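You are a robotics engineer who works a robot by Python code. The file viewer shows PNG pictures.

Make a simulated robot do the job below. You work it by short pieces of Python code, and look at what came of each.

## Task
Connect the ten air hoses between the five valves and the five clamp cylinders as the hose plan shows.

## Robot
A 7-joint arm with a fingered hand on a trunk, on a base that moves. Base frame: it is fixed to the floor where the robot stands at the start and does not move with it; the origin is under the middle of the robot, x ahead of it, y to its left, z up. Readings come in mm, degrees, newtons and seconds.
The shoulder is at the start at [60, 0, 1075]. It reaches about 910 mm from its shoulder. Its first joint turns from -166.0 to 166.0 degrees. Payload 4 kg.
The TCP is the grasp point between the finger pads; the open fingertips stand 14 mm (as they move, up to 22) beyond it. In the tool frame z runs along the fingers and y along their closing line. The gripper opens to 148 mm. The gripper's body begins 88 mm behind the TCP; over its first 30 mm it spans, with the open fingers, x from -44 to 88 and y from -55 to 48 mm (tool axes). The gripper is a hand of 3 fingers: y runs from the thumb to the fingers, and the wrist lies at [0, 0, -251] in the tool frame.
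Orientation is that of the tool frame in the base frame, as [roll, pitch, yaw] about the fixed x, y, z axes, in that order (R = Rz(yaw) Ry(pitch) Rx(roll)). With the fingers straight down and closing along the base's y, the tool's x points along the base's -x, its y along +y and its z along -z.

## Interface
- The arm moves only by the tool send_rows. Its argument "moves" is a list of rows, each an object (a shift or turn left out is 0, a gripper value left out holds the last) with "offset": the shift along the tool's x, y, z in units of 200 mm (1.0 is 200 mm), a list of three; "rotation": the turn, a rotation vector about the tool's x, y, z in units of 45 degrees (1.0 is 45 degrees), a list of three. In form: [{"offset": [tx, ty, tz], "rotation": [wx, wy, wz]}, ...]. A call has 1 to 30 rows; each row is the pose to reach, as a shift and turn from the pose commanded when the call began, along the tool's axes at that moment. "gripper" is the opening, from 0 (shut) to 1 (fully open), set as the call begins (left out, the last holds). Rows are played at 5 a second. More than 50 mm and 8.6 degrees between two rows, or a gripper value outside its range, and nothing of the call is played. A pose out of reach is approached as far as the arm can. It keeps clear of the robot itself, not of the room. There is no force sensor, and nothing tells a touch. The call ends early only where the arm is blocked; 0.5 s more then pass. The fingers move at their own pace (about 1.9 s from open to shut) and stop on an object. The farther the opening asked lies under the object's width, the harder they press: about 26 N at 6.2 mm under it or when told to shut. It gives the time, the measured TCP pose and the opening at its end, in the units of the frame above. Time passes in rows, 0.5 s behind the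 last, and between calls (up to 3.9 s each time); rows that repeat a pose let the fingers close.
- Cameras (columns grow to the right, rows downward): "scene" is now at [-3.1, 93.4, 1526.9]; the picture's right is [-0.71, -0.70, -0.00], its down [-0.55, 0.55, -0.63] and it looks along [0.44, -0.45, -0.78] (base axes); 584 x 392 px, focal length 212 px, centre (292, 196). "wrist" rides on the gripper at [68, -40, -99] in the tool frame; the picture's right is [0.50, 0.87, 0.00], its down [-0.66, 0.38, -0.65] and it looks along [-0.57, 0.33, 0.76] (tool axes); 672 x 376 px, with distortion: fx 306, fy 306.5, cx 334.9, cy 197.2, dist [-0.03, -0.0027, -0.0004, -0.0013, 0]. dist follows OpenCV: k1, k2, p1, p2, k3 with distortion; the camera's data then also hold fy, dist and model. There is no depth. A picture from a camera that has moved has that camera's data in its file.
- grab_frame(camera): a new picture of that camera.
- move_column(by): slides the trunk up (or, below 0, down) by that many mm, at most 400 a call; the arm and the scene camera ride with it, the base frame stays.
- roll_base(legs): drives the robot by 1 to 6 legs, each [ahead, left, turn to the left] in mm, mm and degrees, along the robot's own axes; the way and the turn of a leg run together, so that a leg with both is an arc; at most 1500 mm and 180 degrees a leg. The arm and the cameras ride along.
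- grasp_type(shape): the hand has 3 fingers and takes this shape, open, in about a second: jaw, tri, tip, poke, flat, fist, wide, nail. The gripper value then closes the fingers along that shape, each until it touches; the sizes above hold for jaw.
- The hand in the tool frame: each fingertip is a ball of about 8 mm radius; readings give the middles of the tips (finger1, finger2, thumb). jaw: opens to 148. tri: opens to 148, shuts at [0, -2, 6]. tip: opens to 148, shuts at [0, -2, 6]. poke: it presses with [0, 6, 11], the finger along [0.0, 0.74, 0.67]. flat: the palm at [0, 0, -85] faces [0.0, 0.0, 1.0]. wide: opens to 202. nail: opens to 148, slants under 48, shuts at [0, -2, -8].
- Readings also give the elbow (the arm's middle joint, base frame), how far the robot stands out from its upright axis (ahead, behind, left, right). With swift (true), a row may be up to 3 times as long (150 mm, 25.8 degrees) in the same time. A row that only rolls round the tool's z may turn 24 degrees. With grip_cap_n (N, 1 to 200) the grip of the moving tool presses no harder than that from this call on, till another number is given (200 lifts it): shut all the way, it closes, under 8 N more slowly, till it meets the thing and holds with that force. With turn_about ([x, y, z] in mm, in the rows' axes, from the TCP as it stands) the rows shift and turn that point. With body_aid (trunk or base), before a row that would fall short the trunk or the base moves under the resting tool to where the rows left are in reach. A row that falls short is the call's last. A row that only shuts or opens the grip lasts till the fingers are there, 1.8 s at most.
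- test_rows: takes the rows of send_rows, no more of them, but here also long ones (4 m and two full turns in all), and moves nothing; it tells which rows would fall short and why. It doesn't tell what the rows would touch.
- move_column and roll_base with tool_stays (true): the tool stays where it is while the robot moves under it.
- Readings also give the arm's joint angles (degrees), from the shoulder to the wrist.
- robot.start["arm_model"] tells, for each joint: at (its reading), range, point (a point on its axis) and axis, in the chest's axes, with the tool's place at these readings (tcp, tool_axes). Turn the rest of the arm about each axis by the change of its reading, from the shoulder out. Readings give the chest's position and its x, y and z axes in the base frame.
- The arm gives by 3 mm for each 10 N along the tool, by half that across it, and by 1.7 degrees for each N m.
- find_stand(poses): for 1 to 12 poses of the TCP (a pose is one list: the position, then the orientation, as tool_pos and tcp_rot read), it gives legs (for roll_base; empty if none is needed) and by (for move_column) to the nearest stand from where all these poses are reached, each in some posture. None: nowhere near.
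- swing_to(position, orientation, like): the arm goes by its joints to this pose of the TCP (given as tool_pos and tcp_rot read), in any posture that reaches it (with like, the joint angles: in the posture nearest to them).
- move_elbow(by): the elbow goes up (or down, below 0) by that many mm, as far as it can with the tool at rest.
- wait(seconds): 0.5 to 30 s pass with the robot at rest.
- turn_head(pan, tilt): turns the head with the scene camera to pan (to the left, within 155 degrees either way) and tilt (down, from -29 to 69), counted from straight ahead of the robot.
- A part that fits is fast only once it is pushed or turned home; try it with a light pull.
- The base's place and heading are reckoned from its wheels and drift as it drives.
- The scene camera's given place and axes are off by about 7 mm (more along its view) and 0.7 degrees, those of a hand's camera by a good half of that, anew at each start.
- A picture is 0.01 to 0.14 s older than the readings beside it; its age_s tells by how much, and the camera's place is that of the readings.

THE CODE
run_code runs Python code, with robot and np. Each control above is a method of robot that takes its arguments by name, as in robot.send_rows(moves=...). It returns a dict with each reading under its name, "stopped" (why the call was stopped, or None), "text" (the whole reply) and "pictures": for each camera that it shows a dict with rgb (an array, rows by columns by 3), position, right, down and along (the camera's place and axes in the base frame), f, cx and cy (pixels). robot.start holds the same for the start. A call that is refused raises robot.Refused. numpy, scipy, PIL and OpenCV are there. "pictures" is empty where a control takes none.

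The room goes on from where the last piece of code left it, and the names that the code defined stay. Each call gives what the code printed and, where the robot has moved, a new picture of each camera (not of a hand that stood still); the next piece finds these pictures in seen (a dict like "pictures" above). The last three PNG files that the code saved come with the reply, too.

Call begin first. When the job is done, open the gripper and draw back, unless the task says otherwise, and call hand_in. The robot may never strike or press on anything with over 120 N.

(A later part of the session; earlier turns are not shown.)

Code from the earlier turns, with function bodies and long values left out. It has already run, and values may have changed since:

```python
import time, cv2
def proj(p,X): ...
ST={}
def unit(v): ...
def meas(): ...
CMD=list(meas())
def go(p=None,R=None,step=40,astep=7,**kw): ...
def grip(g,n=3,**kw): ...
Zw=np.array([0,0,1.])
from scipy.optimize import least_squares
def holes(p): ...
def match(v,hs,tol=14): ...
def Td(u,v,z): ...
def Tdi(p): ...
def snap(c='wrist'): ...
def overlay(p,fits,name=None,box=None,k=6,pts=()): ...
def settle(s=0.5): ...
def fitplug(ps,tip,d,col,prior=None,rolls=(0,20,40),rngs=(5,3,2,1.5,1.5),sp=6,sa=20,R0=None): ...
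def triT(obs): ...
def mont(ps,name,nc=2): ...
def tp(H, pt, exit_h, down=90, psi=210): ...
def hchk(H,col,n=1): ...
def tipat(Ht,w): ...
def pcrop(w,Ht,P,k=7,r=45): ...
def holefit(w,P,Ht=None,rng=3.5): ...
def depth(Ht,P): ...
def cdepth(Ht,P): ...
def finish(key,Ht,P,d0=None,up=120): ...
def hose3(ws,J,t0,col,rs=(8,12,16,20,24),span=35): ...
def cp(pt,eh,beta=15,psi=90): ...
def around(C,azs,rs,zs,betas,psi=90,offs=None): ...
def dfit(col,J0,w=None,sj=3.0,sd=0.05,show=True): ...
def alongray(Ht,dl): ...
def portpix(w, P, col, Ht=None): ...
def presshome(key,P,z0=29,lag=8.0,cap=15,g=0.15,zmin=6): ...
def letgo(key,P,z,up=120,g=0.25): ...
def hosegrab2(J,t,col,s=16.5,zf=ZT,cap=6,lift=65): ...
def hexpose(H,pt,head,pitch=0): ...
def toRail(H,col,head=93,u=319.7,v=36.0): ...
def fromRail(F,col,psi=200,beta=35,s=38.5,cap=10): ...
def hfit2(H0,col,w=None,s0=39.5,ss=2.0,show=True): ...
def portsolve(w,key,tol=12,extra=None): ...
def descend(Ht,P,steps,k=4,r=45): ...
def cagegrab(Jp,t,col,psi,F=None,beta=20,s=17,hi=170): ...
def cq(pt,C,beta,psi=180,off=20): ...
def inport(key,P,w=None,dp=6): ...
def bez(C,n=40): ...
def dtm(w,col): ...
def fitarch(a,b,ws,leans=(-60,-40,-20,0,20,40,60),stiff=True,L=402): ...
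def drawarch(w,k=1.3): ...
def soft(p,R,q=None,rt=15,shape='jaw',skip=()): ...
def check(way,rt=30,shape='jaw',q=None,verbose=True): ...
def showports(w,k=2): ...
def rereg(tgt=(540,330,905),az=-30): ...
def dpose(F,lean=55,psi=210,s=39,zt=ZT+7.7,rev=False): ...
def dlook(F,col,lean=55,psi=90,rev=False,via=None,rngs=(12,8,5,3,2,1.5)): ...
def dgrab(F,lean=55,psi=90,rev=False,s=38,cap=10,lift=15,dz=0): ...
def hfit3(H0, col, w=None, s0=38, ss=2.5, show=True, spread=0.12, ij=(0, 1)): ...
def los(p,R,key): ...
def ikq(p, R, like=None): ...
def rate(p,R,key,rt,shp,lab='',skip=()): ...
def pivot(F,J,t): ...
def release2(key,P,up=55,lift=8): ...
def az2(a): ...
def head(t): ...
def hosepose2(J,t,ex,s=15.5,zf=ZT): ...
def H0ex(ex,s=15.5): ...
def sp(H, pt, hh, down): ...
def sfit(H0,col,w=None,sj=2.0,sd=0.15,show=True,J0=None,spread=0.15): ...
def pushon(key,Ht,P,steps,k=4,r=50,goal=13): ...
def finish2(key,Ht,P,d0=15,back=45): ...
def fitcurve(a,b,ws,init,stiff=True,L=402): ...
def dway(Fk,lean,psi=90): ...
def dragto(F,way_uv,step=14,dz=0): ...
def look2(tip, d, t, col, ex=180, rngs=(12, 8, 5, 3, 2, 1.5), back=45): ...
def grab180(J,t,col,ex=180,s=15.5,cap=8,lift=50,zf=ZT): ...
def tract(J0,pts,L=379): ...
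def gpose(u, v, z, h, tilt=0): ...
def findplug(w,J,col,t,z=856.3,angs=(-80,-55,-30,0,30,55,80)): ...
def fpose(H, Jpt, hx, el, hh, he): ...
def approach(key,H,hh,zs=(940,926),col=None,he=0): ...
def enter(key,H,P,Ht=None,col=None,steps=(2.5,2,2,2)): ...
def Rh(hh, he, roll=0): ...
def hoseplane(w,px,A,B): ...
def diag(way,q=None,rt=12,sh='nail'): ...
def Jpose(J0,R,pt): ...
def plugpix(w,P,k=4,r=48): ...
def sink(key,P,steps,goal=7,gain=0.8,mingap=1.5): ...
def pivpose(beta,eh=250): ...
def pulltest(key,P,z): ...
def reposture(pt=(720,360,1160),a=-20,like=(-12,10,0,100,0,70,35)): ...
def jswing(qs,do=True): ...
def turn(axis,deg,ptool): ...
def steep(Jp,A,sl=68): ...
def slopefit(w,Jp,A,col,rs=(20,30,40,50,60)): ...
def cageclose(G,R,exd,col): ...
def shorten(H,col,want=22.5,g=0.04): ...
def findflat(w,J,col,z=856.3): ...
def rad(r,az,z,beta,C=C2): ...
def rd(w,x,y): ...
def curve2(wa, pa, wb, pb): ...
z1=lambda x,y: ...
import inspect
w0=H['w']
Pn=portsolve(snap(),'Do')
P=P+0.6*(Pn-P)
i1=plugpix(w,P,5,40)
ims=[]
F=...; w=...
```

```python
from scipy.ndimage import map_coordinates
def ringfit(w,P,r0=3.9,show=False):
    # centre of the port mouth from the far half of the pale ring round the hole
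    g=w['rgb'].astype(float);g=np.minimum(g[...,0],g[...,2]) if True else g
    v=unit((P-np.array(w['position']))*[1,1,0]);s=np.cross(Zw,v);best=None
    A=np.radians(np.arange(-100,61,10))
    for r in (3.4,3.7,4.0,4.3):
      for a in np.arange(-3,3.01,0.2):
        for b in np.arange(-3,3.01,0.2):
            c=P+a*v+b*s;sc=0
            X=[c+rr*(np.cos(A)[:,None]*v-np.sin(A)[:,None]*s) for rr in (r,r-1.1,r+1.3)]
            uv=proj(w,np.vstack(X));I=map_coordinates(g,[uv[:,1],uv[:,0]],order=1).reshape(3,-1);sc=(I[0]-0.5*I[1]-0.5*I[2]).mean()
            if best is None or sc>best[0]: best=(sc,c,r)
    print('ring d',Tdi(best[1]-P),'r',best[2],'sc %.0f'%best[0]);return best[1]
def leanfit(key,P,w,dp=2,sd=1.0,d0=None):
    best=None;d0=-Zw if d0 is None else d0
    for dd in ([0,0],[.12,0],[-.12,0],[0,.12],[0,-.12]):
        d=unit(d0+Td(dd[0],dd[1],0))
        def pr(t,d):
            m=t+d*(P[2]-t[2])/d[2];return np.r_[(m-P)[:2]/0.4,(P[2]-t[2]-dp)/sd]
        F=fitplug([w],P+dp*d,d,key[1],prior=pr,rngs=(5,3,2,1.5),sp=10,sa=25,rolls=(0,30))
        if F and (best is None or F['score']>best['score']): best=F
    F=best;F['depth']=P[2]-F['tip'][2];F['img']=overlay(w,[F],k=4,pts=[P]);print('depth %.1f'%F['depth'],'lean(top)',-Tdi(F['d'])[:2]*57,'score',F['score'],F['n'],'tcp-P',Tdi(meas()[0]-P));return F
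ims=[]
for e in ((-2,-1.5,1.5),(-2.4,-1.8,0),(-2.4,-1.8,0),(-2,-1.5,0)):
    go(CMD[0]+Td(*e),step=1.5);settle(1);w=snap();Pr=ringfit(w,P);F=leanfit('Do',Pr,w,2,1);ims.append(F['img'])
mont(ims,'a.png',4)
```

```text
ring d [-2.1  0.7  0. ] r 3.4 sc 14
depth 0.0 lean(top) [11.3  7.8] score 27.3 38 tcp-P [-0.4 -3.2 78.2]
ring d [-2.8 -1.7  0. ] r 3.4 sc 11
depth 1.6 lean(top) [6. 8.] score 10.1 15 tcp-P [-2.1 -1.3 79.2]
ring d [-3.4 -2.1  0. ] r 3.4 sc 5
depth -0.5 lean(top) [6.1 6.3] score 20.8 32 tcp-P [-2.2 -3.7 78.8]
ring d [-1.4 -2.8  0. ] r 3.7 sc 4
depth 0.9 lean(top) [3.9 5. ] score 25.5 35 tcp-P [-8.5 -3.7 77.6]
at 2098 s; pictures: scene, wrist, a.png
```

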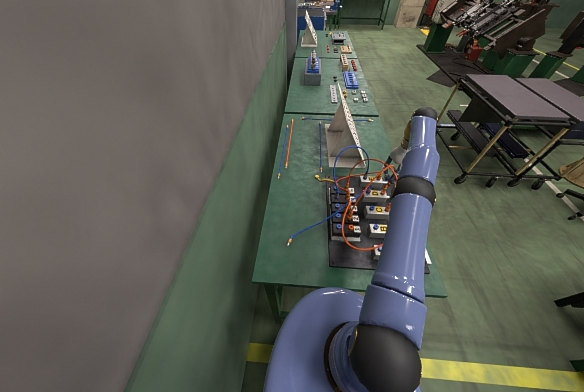

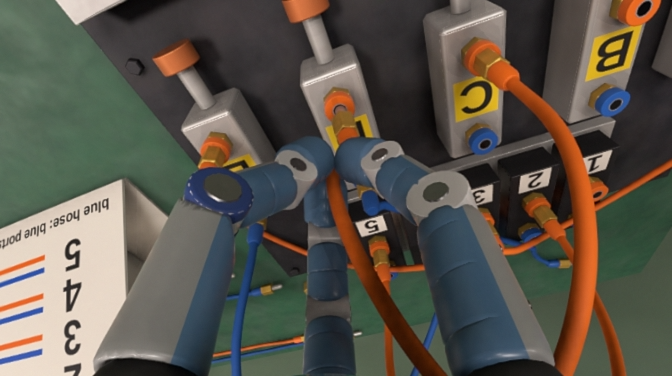

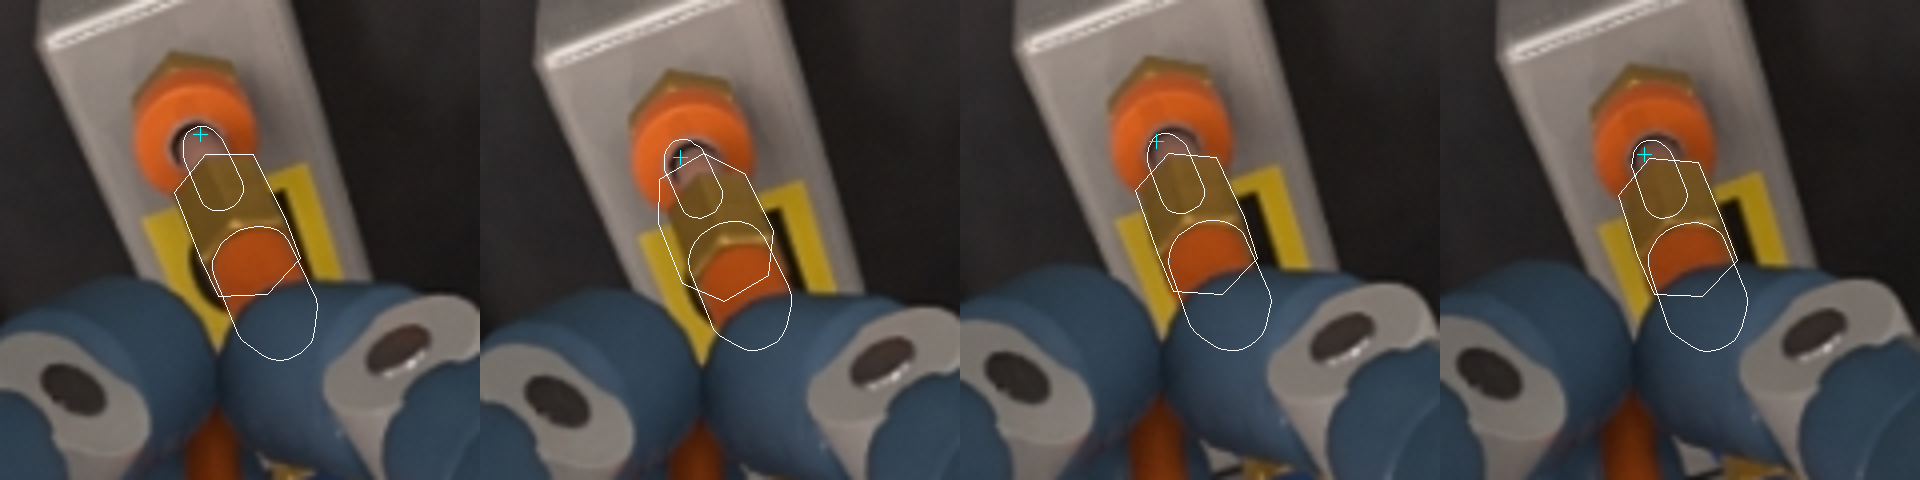

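```python
def steer(key,P,n=4,dz=0,gain=0.8,mx=2.5,dp=2,tol=0.03,F=None):
    ims=[]
    if F is None: w=snap();F=leanfit(key,P,w,dp,1.5);ims.append(F['img'])
    for i in range(n):
        e=F['d']*[1,1,0]*44*gain;m=np.linalg.norm(e);e=e*min(1,mx/max(m,1e-6))
        go(CMD[0]+e-[0,0,dz],step=1.5);settle(1);w=snap();F=leanfit(key,P,w,dp,1.5,F['d']);ims.append(F['img'])
        if dz==0 and np.linalg.norm(F['d'][:2])<tol: break
    mont(ims[-4:],'a.png',min(4,len(ims)));return F
Pn=portsolve(snap(),'Do');print(Tdi(Pn-P));P=(P+Pn)/2
F=steer('Do',P,3)
```

```text
solve n 3 False d [-1.6 -0.9 -0.4] rot [ 0.1 -0.1  0.2] rms 0.3
[ 0.  -1.6  0. ]
depth 2.1 lean(top) [3.  0.5] score 23.8 32 tcp-P [-9.9 -5.8 77.6]
depth 3.0 lean(top) [1.6 1.1] score 27.9 36 tcp-P [-8.7 -7.1 78.2]
depth 4.3 lean(top) [1.8 0.5] score 25.2 34 tcp-P [-9.  -5.9 78.2]
depth 2.8 lean(top) [1.  0.5] score 24.4 34 tcp-P [-12.7  -7.1  78.7]
at 2103 s; pictures: scene, wrist, a.png
```

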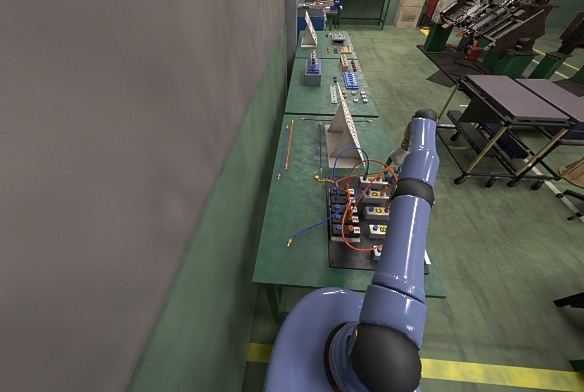

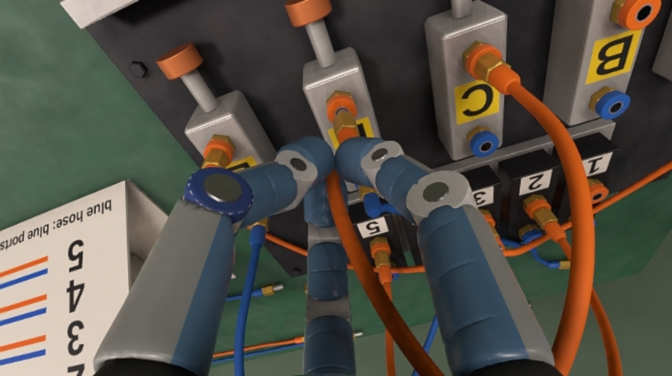

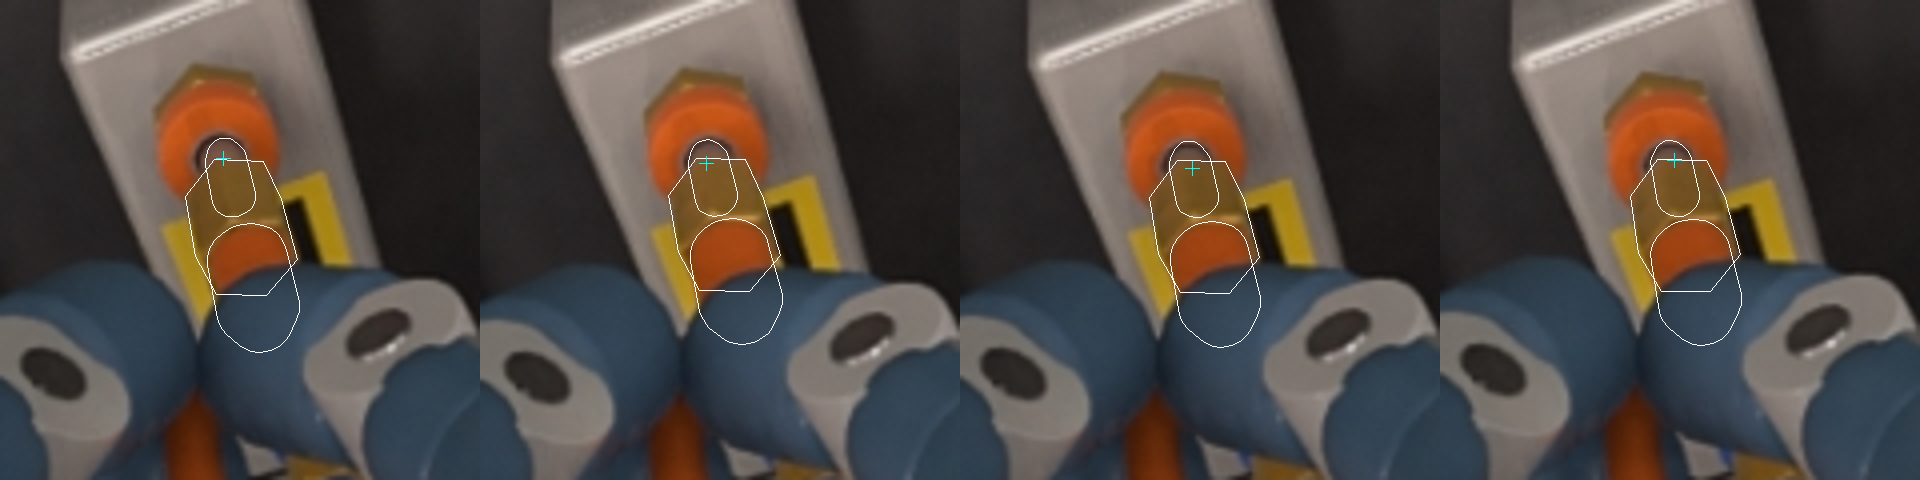

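```python
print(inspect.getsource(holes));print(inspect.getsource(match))
def bp(w,uv,z):
    s=least_squares(lambda x:proj(w,np.array([[x[0],x[1],z]]))[0]-uv,np.array(w['position'][:2])+1.0);return np.array([*s.x,z])
def samp(w,X):
    uv=proj(w,X);return np.stack([map_coordinates(w['rgb'][...,c].astype(float),[uv[:,1],uv[:,0]],order=1) for c in range(3)],1)
def mktemp(w,key,P):
    o=match(w,holes(w),12);c=bp(w,np.array(o[key][:2]),P[2]);v=unit((c-np.array(w['position']))*[1,1,0]);s=np.cross(Zw,v)
    G=np.array([a*v+b*s for a in np.arange(-11,-1.9,0.4) for b in np.arange(-11,11.1,0.4) if 3.9<np.hypot(a,b)<11.5])
    return G,samp(w,c+G)
def tfind(w,TP,P):
    G,I=TP;I=I-I.mean(0);best=None
    def sc(x):
        J_=samp(w,P+[x[0],x[1],0]+G);J_=J_-J_.mean(0);return -(I*J_).sum()/np.sqrt((I*I).sum()*(J_*J_).sum())
    g=[(sc((a,b)),a,b) for a in np.arange(-4,4.1,0.5) for b in np.arange(-4,4.1,0.5)];_,a,b=min(g)
    g=[(sc((a+x,b+y)),a+x,b+y) for x in np.arange(-.5,.51,0.1) for y in np.arange(-.5,.51,0.1)];s_,a,b=min(g)
    print('[port',Tdi(np.array([a,b,0]))[:2],'ncc %.2f]'%-s_,end=' ');return P+[a,b,0]
TP=mktemp(w0,'Do',P)
w=snap();Pr=tfind(w,TP,P);F=leanfit('Do',Pr,w,3,2.5);mont([F['img'],plugpix(w,Pr,6,40)],'a.png',2)
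```

```text
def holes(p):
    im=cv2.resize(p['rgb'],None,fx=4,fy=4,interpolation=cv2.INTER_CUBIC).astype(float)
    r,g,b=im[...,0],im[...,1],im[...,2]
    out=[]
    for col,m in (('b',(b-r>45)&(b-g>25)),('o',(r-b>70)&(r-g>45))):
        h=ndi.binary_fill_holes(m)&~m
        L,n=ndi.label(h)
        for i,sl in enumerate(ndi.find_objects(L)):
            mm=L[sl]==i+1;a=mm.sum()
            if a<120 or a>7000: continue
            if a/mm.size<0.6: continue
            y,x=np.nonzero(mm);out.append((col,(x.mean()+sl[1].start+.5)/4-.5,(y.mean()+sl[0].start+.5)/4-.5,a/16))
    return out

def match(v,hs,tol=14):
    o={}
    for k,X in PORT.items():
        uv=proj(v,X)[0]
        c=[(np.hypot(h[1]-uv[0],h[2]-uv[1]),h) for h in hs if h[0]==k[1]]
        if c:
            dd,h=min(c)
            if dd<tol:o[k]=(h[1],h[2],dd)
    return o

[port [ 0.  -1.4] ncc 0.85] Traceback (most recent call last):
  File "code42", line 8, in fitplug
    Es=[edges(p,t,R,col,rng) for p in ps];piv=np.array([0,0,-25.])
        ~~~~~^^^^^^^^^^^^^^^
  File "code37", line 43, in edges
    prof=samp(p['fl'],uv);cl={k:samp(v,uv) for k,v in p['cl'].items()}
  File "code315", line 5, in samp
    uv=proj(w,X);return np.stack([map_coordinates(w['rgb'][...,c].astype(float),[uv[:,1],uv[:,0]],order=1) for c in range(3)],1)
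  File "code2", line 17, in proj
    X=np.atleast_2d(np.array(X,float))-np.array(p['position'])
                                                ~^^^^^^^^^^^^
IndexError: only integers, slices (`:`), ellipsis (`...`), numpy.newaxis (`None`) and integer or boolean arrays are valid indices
at 2103 s; pictures: none, as the robot has not moved
```

```python
import linecache,re
srcs={k:''.join(v[2]) for k,v in linecache.cache.items() if k.startswith('code') and len(v)>2}
print(len(srcs))
for nm in ('samp','bp','steer','leanfit','ringfit','mktemp','tfind'):
    for k,s_ in srcs.items():
        m=re.search(r'^def %s\(.*(?:\n[ \t]+.*)*'%nm,s_,re.M)
        if m: print(nm,k,m.group(0)[:400] if nm in('samp','bp') else '')
```

```text
317
samp code37 def samp(im,uv): 
    uv=np.asarray(uv,np.float32);return cv2.remap(im,uv[...,0],uv[...,1],cv2.INTER_LINEAR)
samp code315 def samp(w,X):
    uv=proj(w,X);return np.stack([map_coordinates(w['rgb'][...,c].astype(float),[uv[:,1],uv[:,0]],order=1) for c in range(3)],1)
bp code315 def bp(w,uv,z):
    s=least_squares(lambda x:proj(w,np.array([[x[0],x[1],z]]))[0]-uv,np.array(w['position'][:2])+1.0);return np.array([*s.x,z])
steer code314 
leanfit code313 
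ringfit code313 
mktemp code315 
tfind code315
at 2103 s; pictures: none, as the robot has not moved
```

```python
def samp(im,uv): 
    uv=np.asarray(uv,np.float32);return cv2.remap(im,uv[...,0],uv[...,1],cv2.INTER_LINEAR)
def samp3(w,X):
    uv=proj(w,X);return np.stack([map_coordinates(w['rgb'][...,c].astype(float),[uv[:,1],uv[:,0]],order=1) for c in range(3)],1)
def mktemp(w,key,P):
    o=match(w,holes(w),12);c=bp(w,np.array(o[key][:2]),P[2]);v=unit((c-np.array(w['position']))*[1,1,0]);s=np.cross(Zw,v)
    G=np.array([a*v+b*s for a in np.arange(-11,-1.9,0.4) for b in np.arange(-11,11.1,0.4) if 3.9<np.hypot(a,b)<11.5])
    return G,samp3(w,c+G)
def tfind(w,TP,P):
    G,I=TP;I=I-I.mean(0);best=None
    def sc(x):
        J_=samp3(w,P+[x[0],x[1],0]+G);J_=J_-J_.mean(0);return -(I*J_).sum()/np.sqrt((I*I).sum()*(J_*J_).sum())
    g=[(sc((a,b)),a,b) for a in np.arange(-4,4.1,0.5) for b in np.arange(-4,4.1,0.5)];_,a,b=min(g)
    g=[(sc((a+x,b+y)),a+x,b+y) for x in np.arange(-.5,.51,0.1) for y in np.arange(-.5,.51,0.1)];s_,a,b=min(g)
    print('[port',Tdi(np.array([a,b,0]))[:2],'ncc %.2f]'%-s_,end=' ');return P+[a,b,0]
print(sorted(set(re.findall(r'^def (\w+)\(',"\n".join(srcs.values()),re.M))))
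TP=mktemp(w0,'Do',P)
w=snap();Pr=tfind(w,TP,P);F=leanfit('Do',Pr,w,3,2.5);mont([F['img'],plugpix(w,Pr,6,40)],'a.png',2)
```

```text
['Dpose', 'H0ex', 'Jpose', 'RD', 'RH', 'RN', 'RP', 'Rgrasp', 'Rh', 'Rm', 'Rx', 'Rzx', 'T', 'Td', 'Tdi', 'Ti', '_rod', 'adj', 'align', 'alongray', 'approach', 'armpts', 'around', 'at', 'axis0', 'az2', 'ba', 'basepose', 'bez', 'bow', 'bp', 'cageclose', 'cagegrab', 'camR', 'campose', 'cdepth', 'check', 'chest', 'classes', 'clear', 'column', 'contour', 'cp', 'cq', 'crop', 'curve2', 'dangle', 'depth', 'descend', 'dfit', 'dgrab', 'diag', 'dlook', 'dpose', 'dragto', 'drawarch', 'drive', 'dtm', 'dway', 'edges', 'elast', 'enter', 'envdist', 'f', 'findflat', 'findplug', 'finish', 'finish2', 'fitarch', 'fitcurve', 'fitplug', 'fk', 'fpose', 'frame_d', 'fromRail', 'g_of_r', 'go', 'gop', 'gow', 'gpose', 'grab180', 'grip', 'handpts', 'hchk', 'hd', 'head', 'held', 'hexpose', 'hfit', 'hfit2', 'hfit3', 'hmulti', 'hold_pose', 'holefit', 'holes', 'hose3', 'hoseaz', 'hosedir', 'hosegrab', 'hosegrab2', 'hosehold', 'hoseplane', 'hosepose', 'hosepose2', 'ik', 'ikq', 'inhand', 'inport', 'jp', 'jswing', 'leanfit', 'letgo', 'locate_flat', 'look2', 'lookat', 'lookhose', 'los', 'lower', 'match', 'meas', 'mkrows', 'mktemp', 'mont', 'nailgrab', 'nailpose', 'onx', 'onz', 'ortho', 'orthoT', 'over', 'overlay', 'parts', 'pcrop', 'pivot', 'pivpose', 'play', 'plugpix', 'poke', 'portpix', 'portseen', 'portsolve', 'presshome', 'proj', 'pull', 'pulltest', 'push', 'pushon', 'pushprep', 'px', 'rad', 'rate', 'ray', 'rd', 'register', 'rel', 'release', 'release2', 'reposture', 'rereg', 'ring', 'ringfit', 'rob', 'rot_to', 'rpy', 'rv', 'safego', 'samp', 'seat', 'seg', 'setframe', 'settle', 'sfit', 'shape', 'shorten', 'show', 'showports', 'sideview', 'sink', 'slopefit', 'snap', 'soft', 'sp',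 'steep', 'steer', 'survey', 'sweep', 'swing', 'sync', 'tcp_for', 'test', 'tfind', 'tipat', 'tipw', 'toRail', 'toolview', 'total', 'tp', 'track', 'tract', 'tri', 'triT', 'trial', 'turn', 'unit', 'upd', 'visit', 'zcam', 'zoom']
[port [ 0.  -1.3] ncc 0.85] depth 3.2 lean(top) [1.3 1.2] score 27.1 36 tcp-P [-12.7  -5.8  78.7]
at 2103 s; pictures: a.png
```

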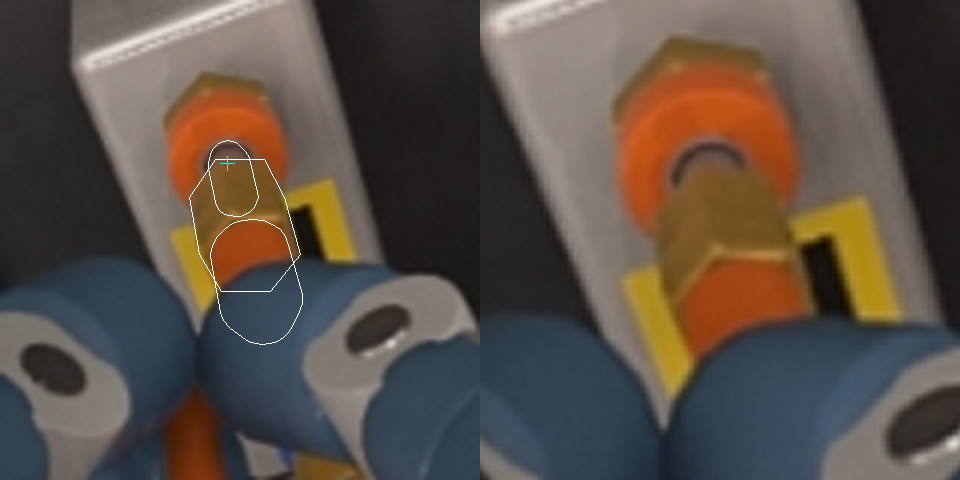

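```python
def steer2(key,P,TP,F,steps,ff=1.3,gain=0.7,mx=3.0,goal=6.5):
    ims=[]
    for dz in steps:
        off=(CMD[0]+CMD[1]@[0,0,6]-P)*[1,1,0];e=F['d']*[1,1,0]*44*gain+ff*dz*off/max(np.linalg.norm(off),8);m=np.linalg.norm(e);e=e*min(1,mx/max(m,1e-6))
        go(CMD[0]+e-[0,0,dz],step=1.5);settle(1);w=snap();Pr=tfind(w,TP,P);F=leanfit(key,Pr,w,F['depth'],2.5,F['d']);ims.append(plugpix(w,Pr,5,40))
        if F['depth']>goal or np.linalg.norm(F['d'][:2])>0.2: break
    mont(ims[-4:],'a.png',min(4,len(ims)));return F
P=P+Td(0,-0.7,0)
F=steer2('Do',P,TP,F,(1.5,1.5,1.5,1.5))
```

```text
[port [-0.3  0.9] ncc 0.85] depth 3.3 lean(top) [-0.5  2.6] score 21.8 28 tcp-P [-13.8  -6.9  76.4]
[port [-0.3  0.9] ncc 0.85] depth 3.4 lean(top) [-0.3  2.7] score 21.5 26 tcp-P [-13.8  -6.9  76.4]
[port [ 0.  -0.1] ncc 0.86] depth 3.6 lean(top) [0.7 3.8] score 19.4 25 tcp-P [-15.1  -6.5  74.7]
[port [-1.   1.9] ncc 0.86] depth 2.9 lean(top) [-0.8  4. ] score 19.3 24 tcp-P [-14.2 -10.1  74.5]
at 2114 s; pictures: scene, wrist, a.png
```

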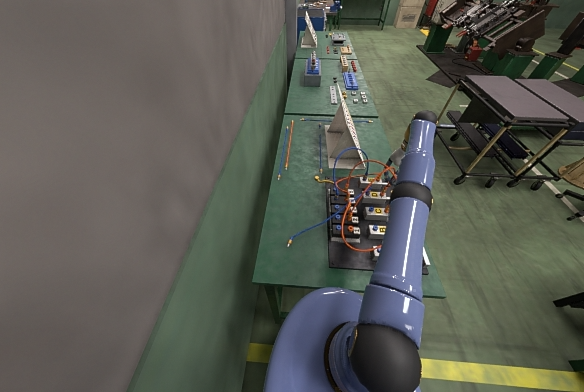

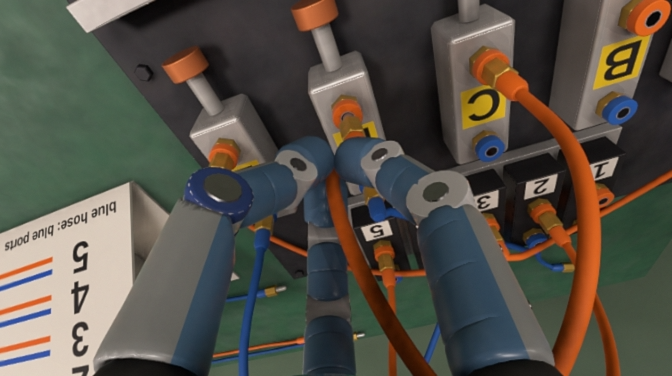

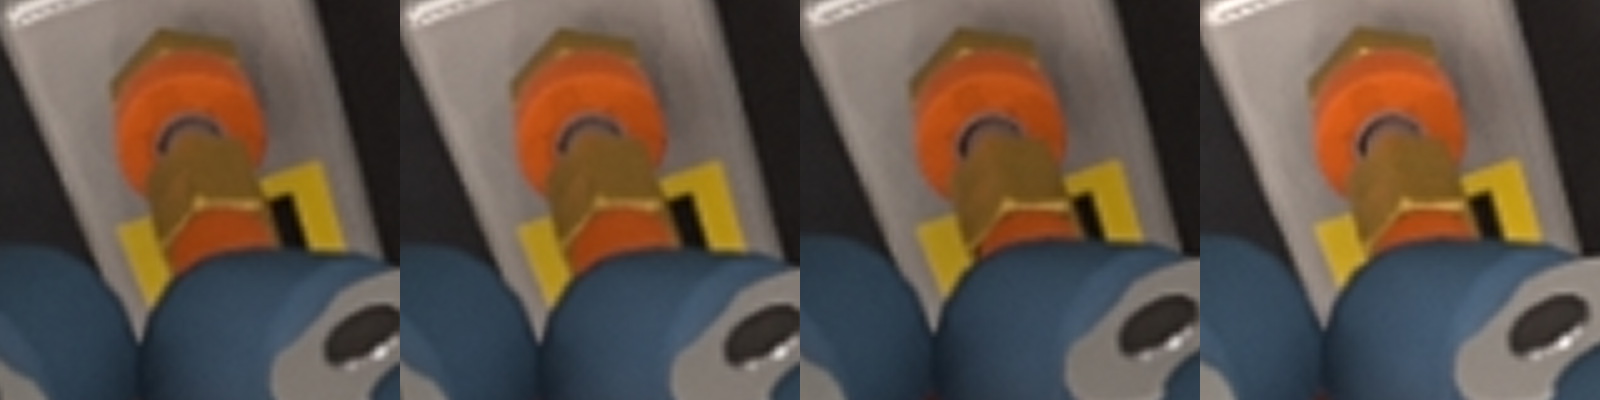

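```python
print(grip(0.0,n=3,grip_cap_n=20))
w=snap();Pr=tfind(w,TP,P);F=leanfit('Do',Pr,w,3.3,2.5,F['d'])
F=steer2('Do',P,TP,F,(0,1.5,1.5),ff=0.8)
```

```text
(0.0, [[6.7, 5.2, 7.8], [-9.3, 0.6, 6.4], [0.2, -8.2, 9.0]])
[port [-0.8  1.8] ncc 0.85] depth 2.7 lean(top) [-0.8  3.5] score 19.0 24 tcp-P [-14.3 -10.1  74.4]
[port [-0.7  1.5] ncc 0.88] depth 2.6 lean(top) [3.6 0. ] score 22.1 27 tcp-P [-12.7 -10.1  74.5]
off by 13.916890182367904 0.675434363514251
t: 2117.0
tool_pos: [442.6, 7.6, 989.7]
tcp_rot: [175.5, 0.4, 112.2]
finger_gap: 0.0
shape: jaw
fingertips: [[6.7, 5.2, 7.8], [-9.3, 0.6, 6.4], [0.2, -8.2, 9.0]]
joint angles: [18.8, 76.1, -12.1, 14.0, 14.1, 94.0, -152.9]
elbow: [630.5, 249.8, 1206.3]
out of reach, approached as far as the arm can: row 2 (row 2: the arm is stretched; short by 3.0 mm and 0.0 degrees)
joints allow a turn about the tool's z of: [330.0, -20.0]
trunk travel left (down, up): [-592.0, -2.0]
robot x, y, heading: [859.3, 567.6, -109.0]
stands out: [729.0, 327.0, 334.0, 324.0]
chest position: [861.0, 568.5, 1158.0]
chest axes: [[-0.3264, -0.9452, -0.0001], [0.9452, -0.3264, -0.0001], [0.0, -0.0001, 1.0]]
head pan, tilt: [4.9, 50.0]
[port [-1.7  2.2] ncc 0.89] depth 2.5 lean(top) [ 2.9 -0.7] score 20.3 25 tcp-P [-12.9 -10.4  75.5]
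[port [-0.3  1.2] ncc 0.89] depth 2.5 lean(top) [ 2.8 -0.6] score 15.6 18 tcp-P [-17.   -8.7  72.9]
at 2120 s; pictures: scene, wrist, a.png
```

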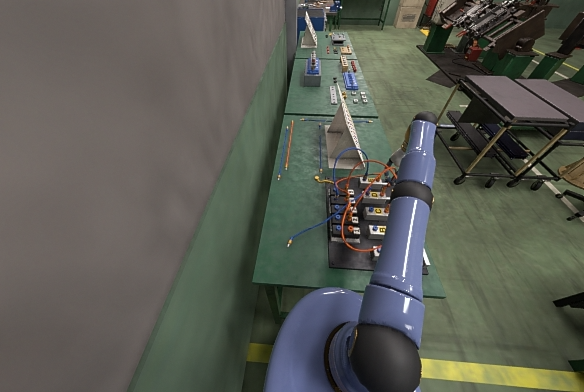

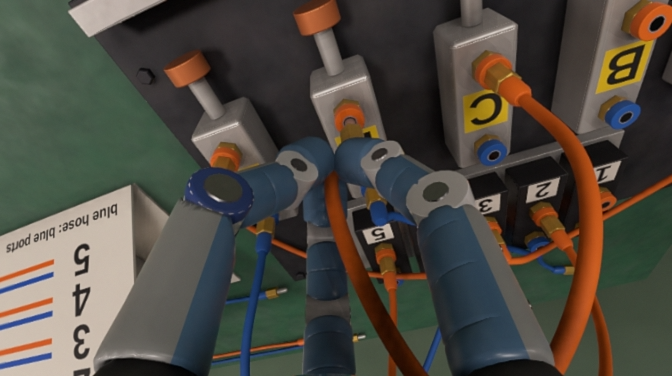

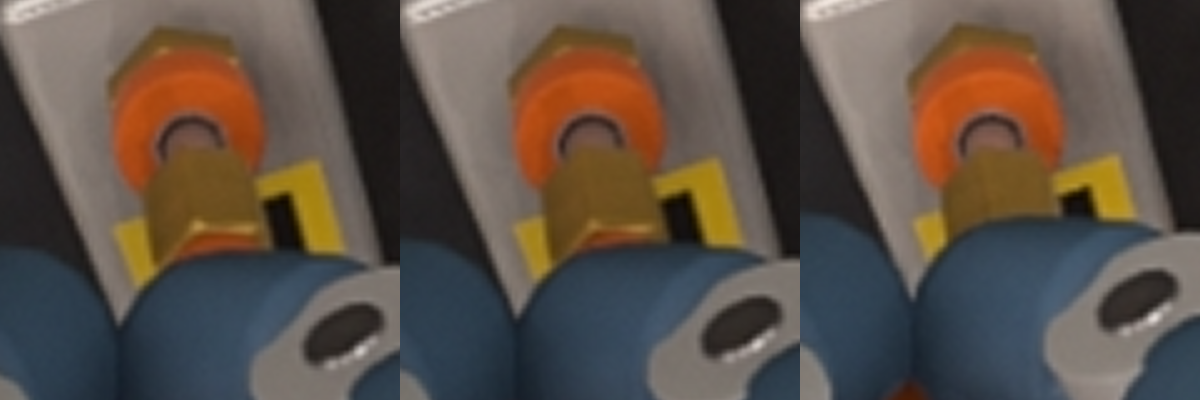

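```python
for k,s_ in srcs.items():
    if 'shorten(' in s_ or 'presshome(' in s_: print(k,[l[:170] for l in s_.split('\n') if ('shorten(' in l or 'presshome(' in l) and not l.startswith('def')])
print(Tdi(CMD[0]-P),Tdi(meas()[0]-P))
```

```text
code143 ["z=presshome('4b',P)"]
code164 ["z=presshome('5o',P,z0=30,g=0.11)"]
code202 ["z=presshome('3o',Pm,z0=28,g=0.13)"]
code260 ["z=presshome('Db',P,z0=30,g=0.13)"]
code289 ["H=shorten(H,'o')"]
[-16.9  -8.6  73.1] [-17.3  -7.5  72.9]
at 2120 s; pictures: none, as the robot has not moved
```

```python
for k in (161,162,163,164,165,200,201,202,257,258,259,260,289,290,291):
    s_=srcs['code%d'%k];s_=re.sub(r'^def .*(?:\n[ \t]+.*)*\n?','',s_,flags=re.M);print('#',k,s_[:520])
```

```text
# 161 descend(Ht,P,(2,2,2,2))
R=CMD[1]
for z_ in (29,21): print(clear(at(P+[0,0,z_],R)[0],R,None,20 if z_>25 else 12,'jaw',skip=(key,),top=3))

# 162 w=snap();Pn=portsolve(w,key);Pw=portpix(w,Pn,'o',Ht);F=inport(key,Pw if Pw is not None else Pn,w);Image.fromarray(F['img']).save('a.png')

# 163 Ht2=alongray(Ht,-4.0);dl=CMD[1]@(Ht['tip']-Ht2['tip']);print(Tdi(dl));Ht=Ht2
go(CMD[0]+[dl[0],dl[1],0],step=1);descend(Ht,P,(0.5,1.5,1.5))
w=snap();Pn=portsolve(w,key);F=inport(key,Pn,w);Image.fromarray(F['img']).save('b.png')

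# 164 go(CMD[0]+[0,0,2],step=2)
P=(P+Pn)/2
z=presshome('5o',P,z0=30,g=0.11)

# 165 S=letgo('5o',P,z+0.3,up=200);crop(S['w'],(240,20,440,220),4,'b.png')
crop(snap('scene'),(200,120,440,320),5,'a.png')

# 200 S=release2('3o',P);Image.fromarray(S['img']).save('b.png');print(inspect.getsource(hoseaz))
s=snap('scene');crop(s,(240,140,440,300),5,'a.png')

# 201 print(hoseaz(S['w'],P+[0,0,34],'o',22,(-6,0)))
for a in (-95,-80,-65,-50,40,55,70,175):
    R=Rx(hd(a),0)
    print(a,[(soft(P+[0,0,z],R,None,r,'jaw')[0][:2],clear(P+[0,0,z],R,None,r,'jaw',skip=('3o',))[0][:2]) for z,r in ((70,22),(32,22),(16,12))])

# 202 w,Pn=pushprep('3o',P,-85,h0=120,g=0.15);P2=portsolve(w,'3o');print(Tdi(P2-P))
S=seat('3o',w,P=P2,depth=8);Image.fromarray(S['img']).save('b.png')
Pm=(P+P2)/2
z=presshome('3o',Pm,z0=28,g=0.13)

# 257 F=sink('Db',P,[2.5,2.5,2.5,2.5],gain=0.5,goal=12,mingap=-1);Image.fromarray(F['img']).save('b.png')

# 258 print(clear(CMD[0]-[0,0,12],CMD[1],None,10,'jaw',skip=('Db',),top=3),soft(CMD[0]-[0,0,12],CMD[1],None,10,'jaw'))
F=sink('Db',P,[2.5,2.5,2.5,2],gain=0.2,goal=16,mingap=-1);Image.fromarray(F['img']).save('b.png')

# 259 piv=P+[0,0,34.5];pt=np.array([-1.5,0,25.5])
print(Tdi(pivpose(50)[0]-P))
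go(*pivpose(50),step=3);grip(0,n=2,grip_cap_n=3)
way=[pivpose(b) for b in (44,38,32,26)];diag(way,rt=10,sh='jaw')
safego(way,10,step=3,astep=2.5);settle(1);w=snap();print(ST['joint angles'])
Pn=portsolve(w,'Db');F=inport('Db',P,w,dp=9);Image.fromarray(F['img']).save('b.png');s=snap('scene');crop(s,(260,120,460,300),4.5,'a.png')

# 260 z=presshome('Db',P,z0=30,g=0.13)

# 289 H=shorten(H,'o')

# 290 H=dfit('o',np.array([-3,-3,55.]),sj=8);tz=Ti(tipw(H)[0])[2];print(tz)
go(CMD[0]-[0,0,tz-ZT-2],step=5);print(grip(0.04,n=2));go(CMD[0]-[0,0,44],step=4);settle(0.5);w=snap()
C=CMD[0]+CMD[1]@[0,0,6];print(Ti(C));F=findflat(w,np.array([*(C+Td(8,8,0))[:2],T(0,0,855)[2]]),'o');Image.fromarray(F['img']).save('a.png')

# 291 tp0=onz(w,237,36,856.3);pv0=onz(w,268,114,855.5);F=locate_flat(tp0,unit((tp0-pv0)*[1,1,0]),'o',w=w,z=856.3,rngs=(6,4,3,2,1.5),sz=0.5);Jp=F['tip']-43.5*F['d'];u_=unit(C-Jp);print(Ti(Jp),Tdi(u_),np.linalg.norm(C-Jp),head(u_))
R=cp((0,0,0),232,-24)[1]
safego([at(C,R),at(Jp+40*u_,R),at(Jp+25*u_,R)],12,step=3,astep=3);settle(0.5);w1=snap()
Image.fromarray(overlay(w1,[F],box=(220,40,440,260),k=3.5,pts=[Jp])).save('a.png') if False else crop(w1,(220,30,440,250),4,'a.png');print(proj(w1,Jp[None]),ST['fingertips'])
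at 2120 s; pictures: none, as the robot has not moved
```

```python
print(grip(0.0,n=2,grip_cap_n=10))
ims=[]
for tg in ((-15.5,-8,75.5),(-12,-7,77.8),(-9,-6,79.6),(-6.5,-4.8,81)):
    go(P+Td(*tg),step=1.5);settle(1);w=snap();Pr=tfind(w,TP,P);F=leanfit('Do',Pr,w,2.7,1.5,F['d']);ims.append(plugpix(w,Pr,5,40))
mont(ims,'a.png',4)
```

```text
(0.0, [[6.7, 5.2, 7.8], [-9.9, 0.8, 7.7], [0.2, -8.2, 9.0]])
[port [0.5 2. ] ncc 0.88] depth 2.8 lean(top) [ 3.9 -0.9] score 12.7 15 tcp-P [-17.2  -9.7  74.5]
[port [0.5 1.4] ncc 0.86] depth 2.8 lean(top) [1.6 2. ] score 23.1 30 tcp-P [-14.5  -7.9  77.5]
[port [-0.6  0.8] ncc 0.89] depth 2.6 lean(top) [3.9 3.2] score 25.9 32 tcp-P [-8.6 -6.4 77.8]
[port [-0.9  0.8] ncc 0.90] depth 2.3 lean(top) [3.2 2.9] score 29.2 40 tcp-P [-5.9 -4.9 80.1]
at 2130 s; pictures: scene, wrist, a.png
```

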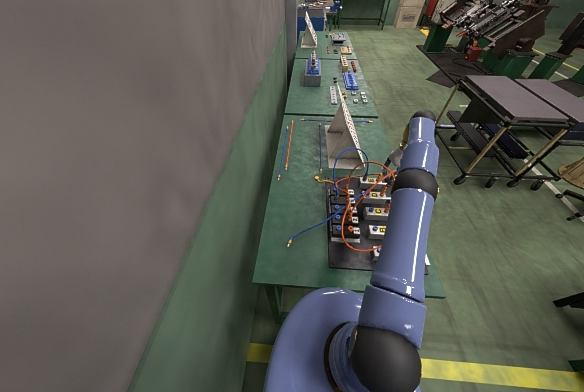

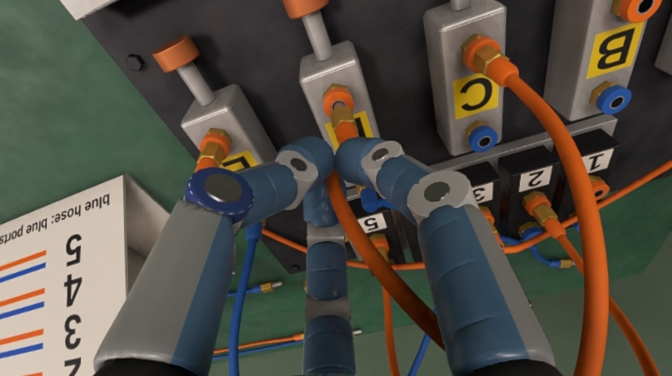

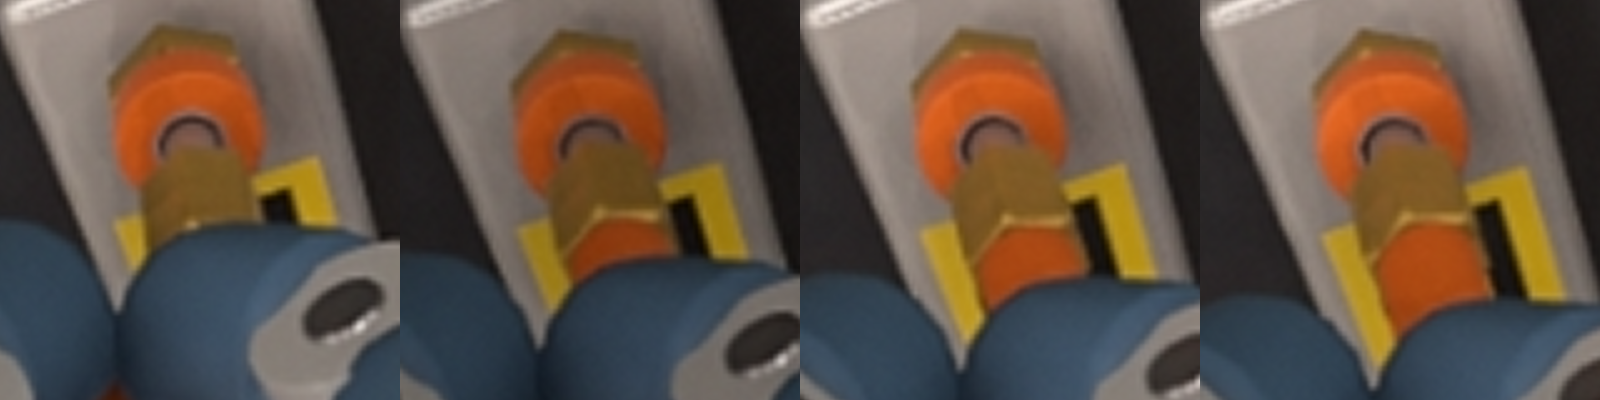

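```python
ims=[]
go(P+Td(-3.5,-2.5,80),step=1.5,gripper=0.036);settle(0.6);w=snap();print(ST['finger_gap'],ST['fingertips']);Pr=tfind(w,TP,P);F=leanfit('Do',Pr,w,2.5,1.5,F['d']);ims.append(plugpix(w,Pr,4,55))
for tg in ((-2,-1.5,77),(-1,-1,73)):
    go(P+Td(*tg),step=1.5);w=snap();Pr=tfind(w,TP,P);F=leanfit('Do',Pr,w,2.5,1.5,F['d']);ims.append(plugpix(w,Pr,4,55))
    if np.linalg.norm(F['d'][:2])>0.2: break
mont(ims,'a.png',3)
```

```text
6.4 [[9.5, 5.0, 4.5], [-7.4, 5.5, 4.8], [0.0, -9.6, 4.6]]
[port [0.1 0.3] ncc 0.86] depth 3.1 lean(top) [-5.5  3.2] score 36.7 46 tcp-P [-5.2 -2.  78.6]
[port [-0.2  1.2] ncc 0.85] depth 0.9 lean(top) [-10.6   7.4] score 20.6 31 tcp-P [-2.7 -1.1 75.6]
at 2133 s; pictures: scene, wrist, a.png
```

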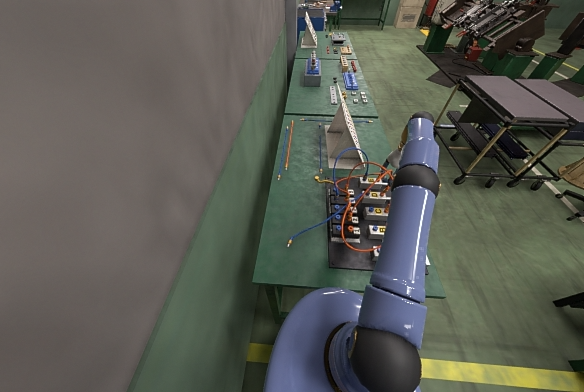

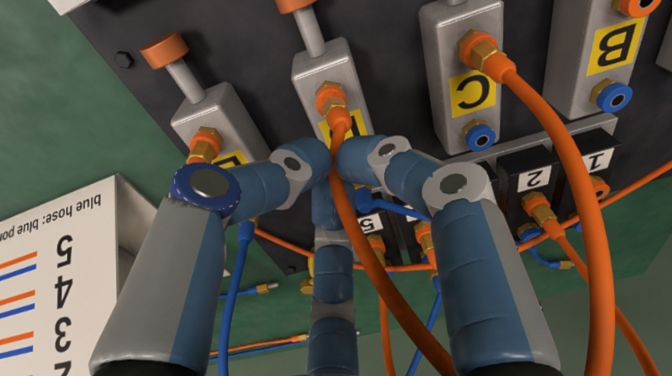

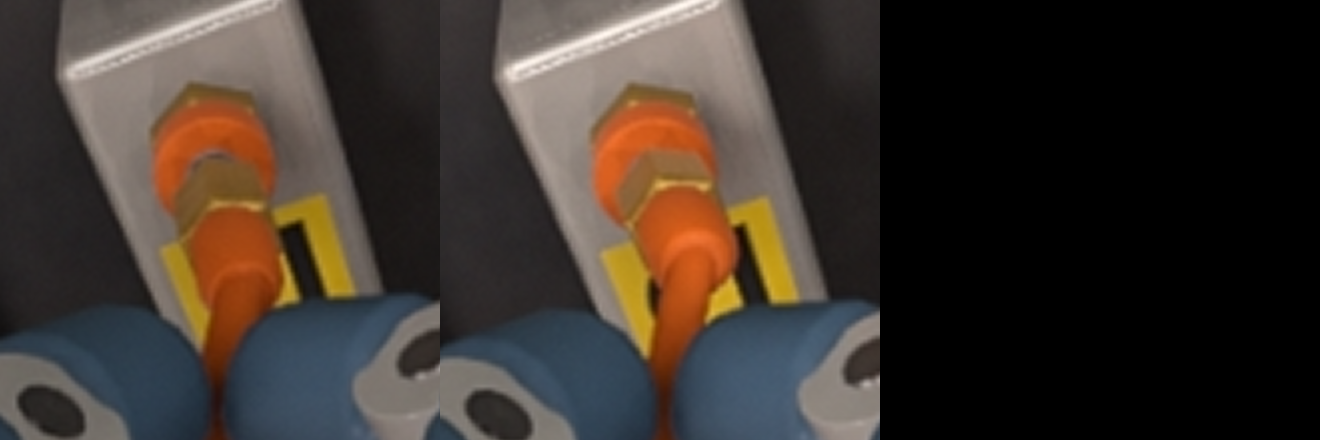

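```python
ims=[]
go(P+Td(0,-2,80.5),step=1.5);settle(0.6);w=snap();Pr=tfind(w,TP,P);F=leanfit('Do',Pr,w,2.5,1.5);ims.append(plugpix(w,Pr,4,55))
print(grip(0.064,n=3));w=snap();Pr=tfind(w,TP,P);F=leanfit('Do',Pr,w,2.5,1.5);ims.append(plugpix(w,Pr,4,55))
mont(ims,'a.png',3)
```

```text
[port [-1.   0.6] ncc 0.90] depth 1.7 lean(top) [-6.4  2.2] score 36.5 44 tcp-P [ 1.1 -1.8 79. ]
(9.8, [[10.3, 7.3, 6.2], [-11.4, 5.8, 5.5], [-0.1, -13.6, 6.2]])
[port [-1.3  0.6] ncc 0.88] depth 1.5 lean(top) [-9.2 -7.6] score 39.2 50 tcp-P [ 1.3 -1.8 79. ]
at 2136 s; pictures: scene, wrist, a.png
```

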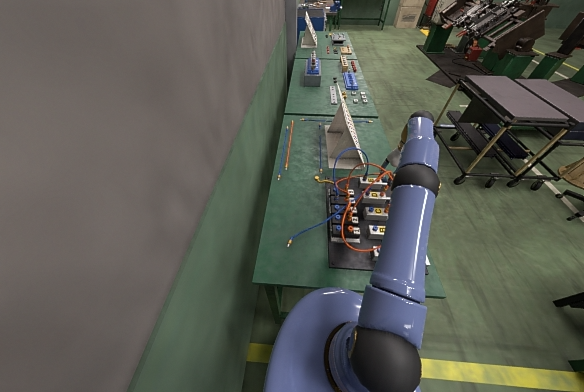

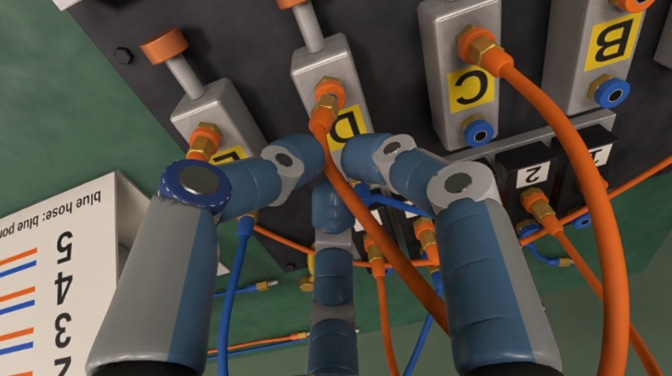

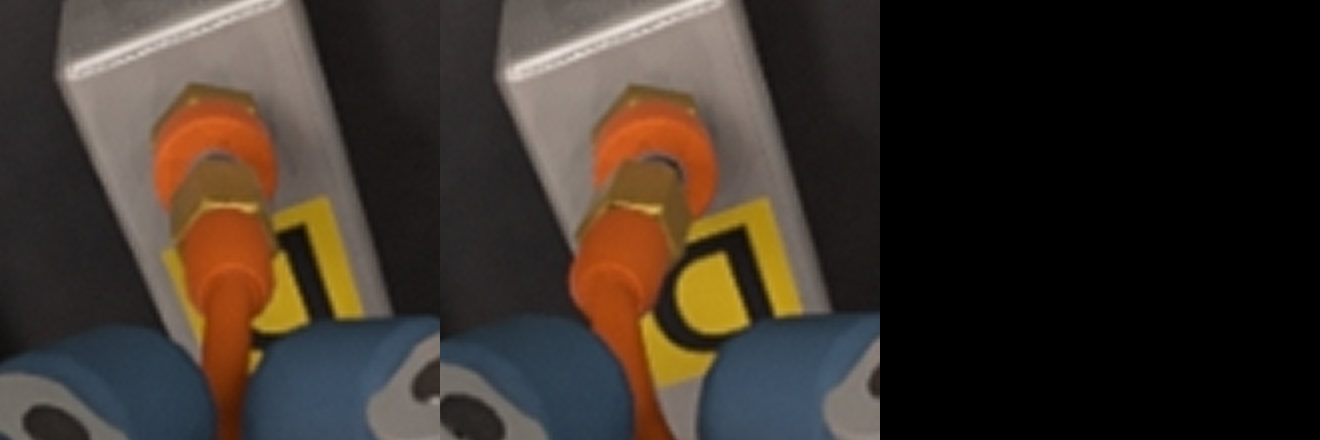

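```python
def slide(key,P,TP,F,steps,gain=0.7,mx=4.0,lim=0.3):
    ims=[]
    for dz in steps:
        e=F['d']*[1,1,0]*44*gain;m=np.linalg.norm(e);e=e*min(1,mx/max(m,1e-6))
        go(CMD[0]+e-[0,0,dz],step=1.5);w=snap();Pr=tfind(w,TP,P);F=leanfit(key,Pr,w,max(1.5,F['depth']),1.5,F['d']);ims.append(plugpix(w,Pr,4,55))
        if np.linalg.norm(F['d'][:2])>lim: break
    mont(ims[-4:],'a.png',min(4,len(ims)));return F
F=slide('Do',P,TP,F,(0,2,3))
```

```text
[port [0.  1.8] ncc 0.91] depth 0.1 lean(top) [-8.4 -5.6] score 38.4 51 tcp-P [ 2.7 -0.5 77.9]
[port [-0.8  1. ] ncc 0.88] depth 0.3 lean(top) [-9.  -3.8] score 37.4 47 tcp-P [ 6.9  1.7 77.9]
[port [-0.3  0.8] ncc 0.86] depth 0.5 lean(top) [-10.1  -3.1] score 40.0 50 tcp-P [ 9.6  3.8 74.1]
at 2138 s; pictures: scene, wrist, a.png
```

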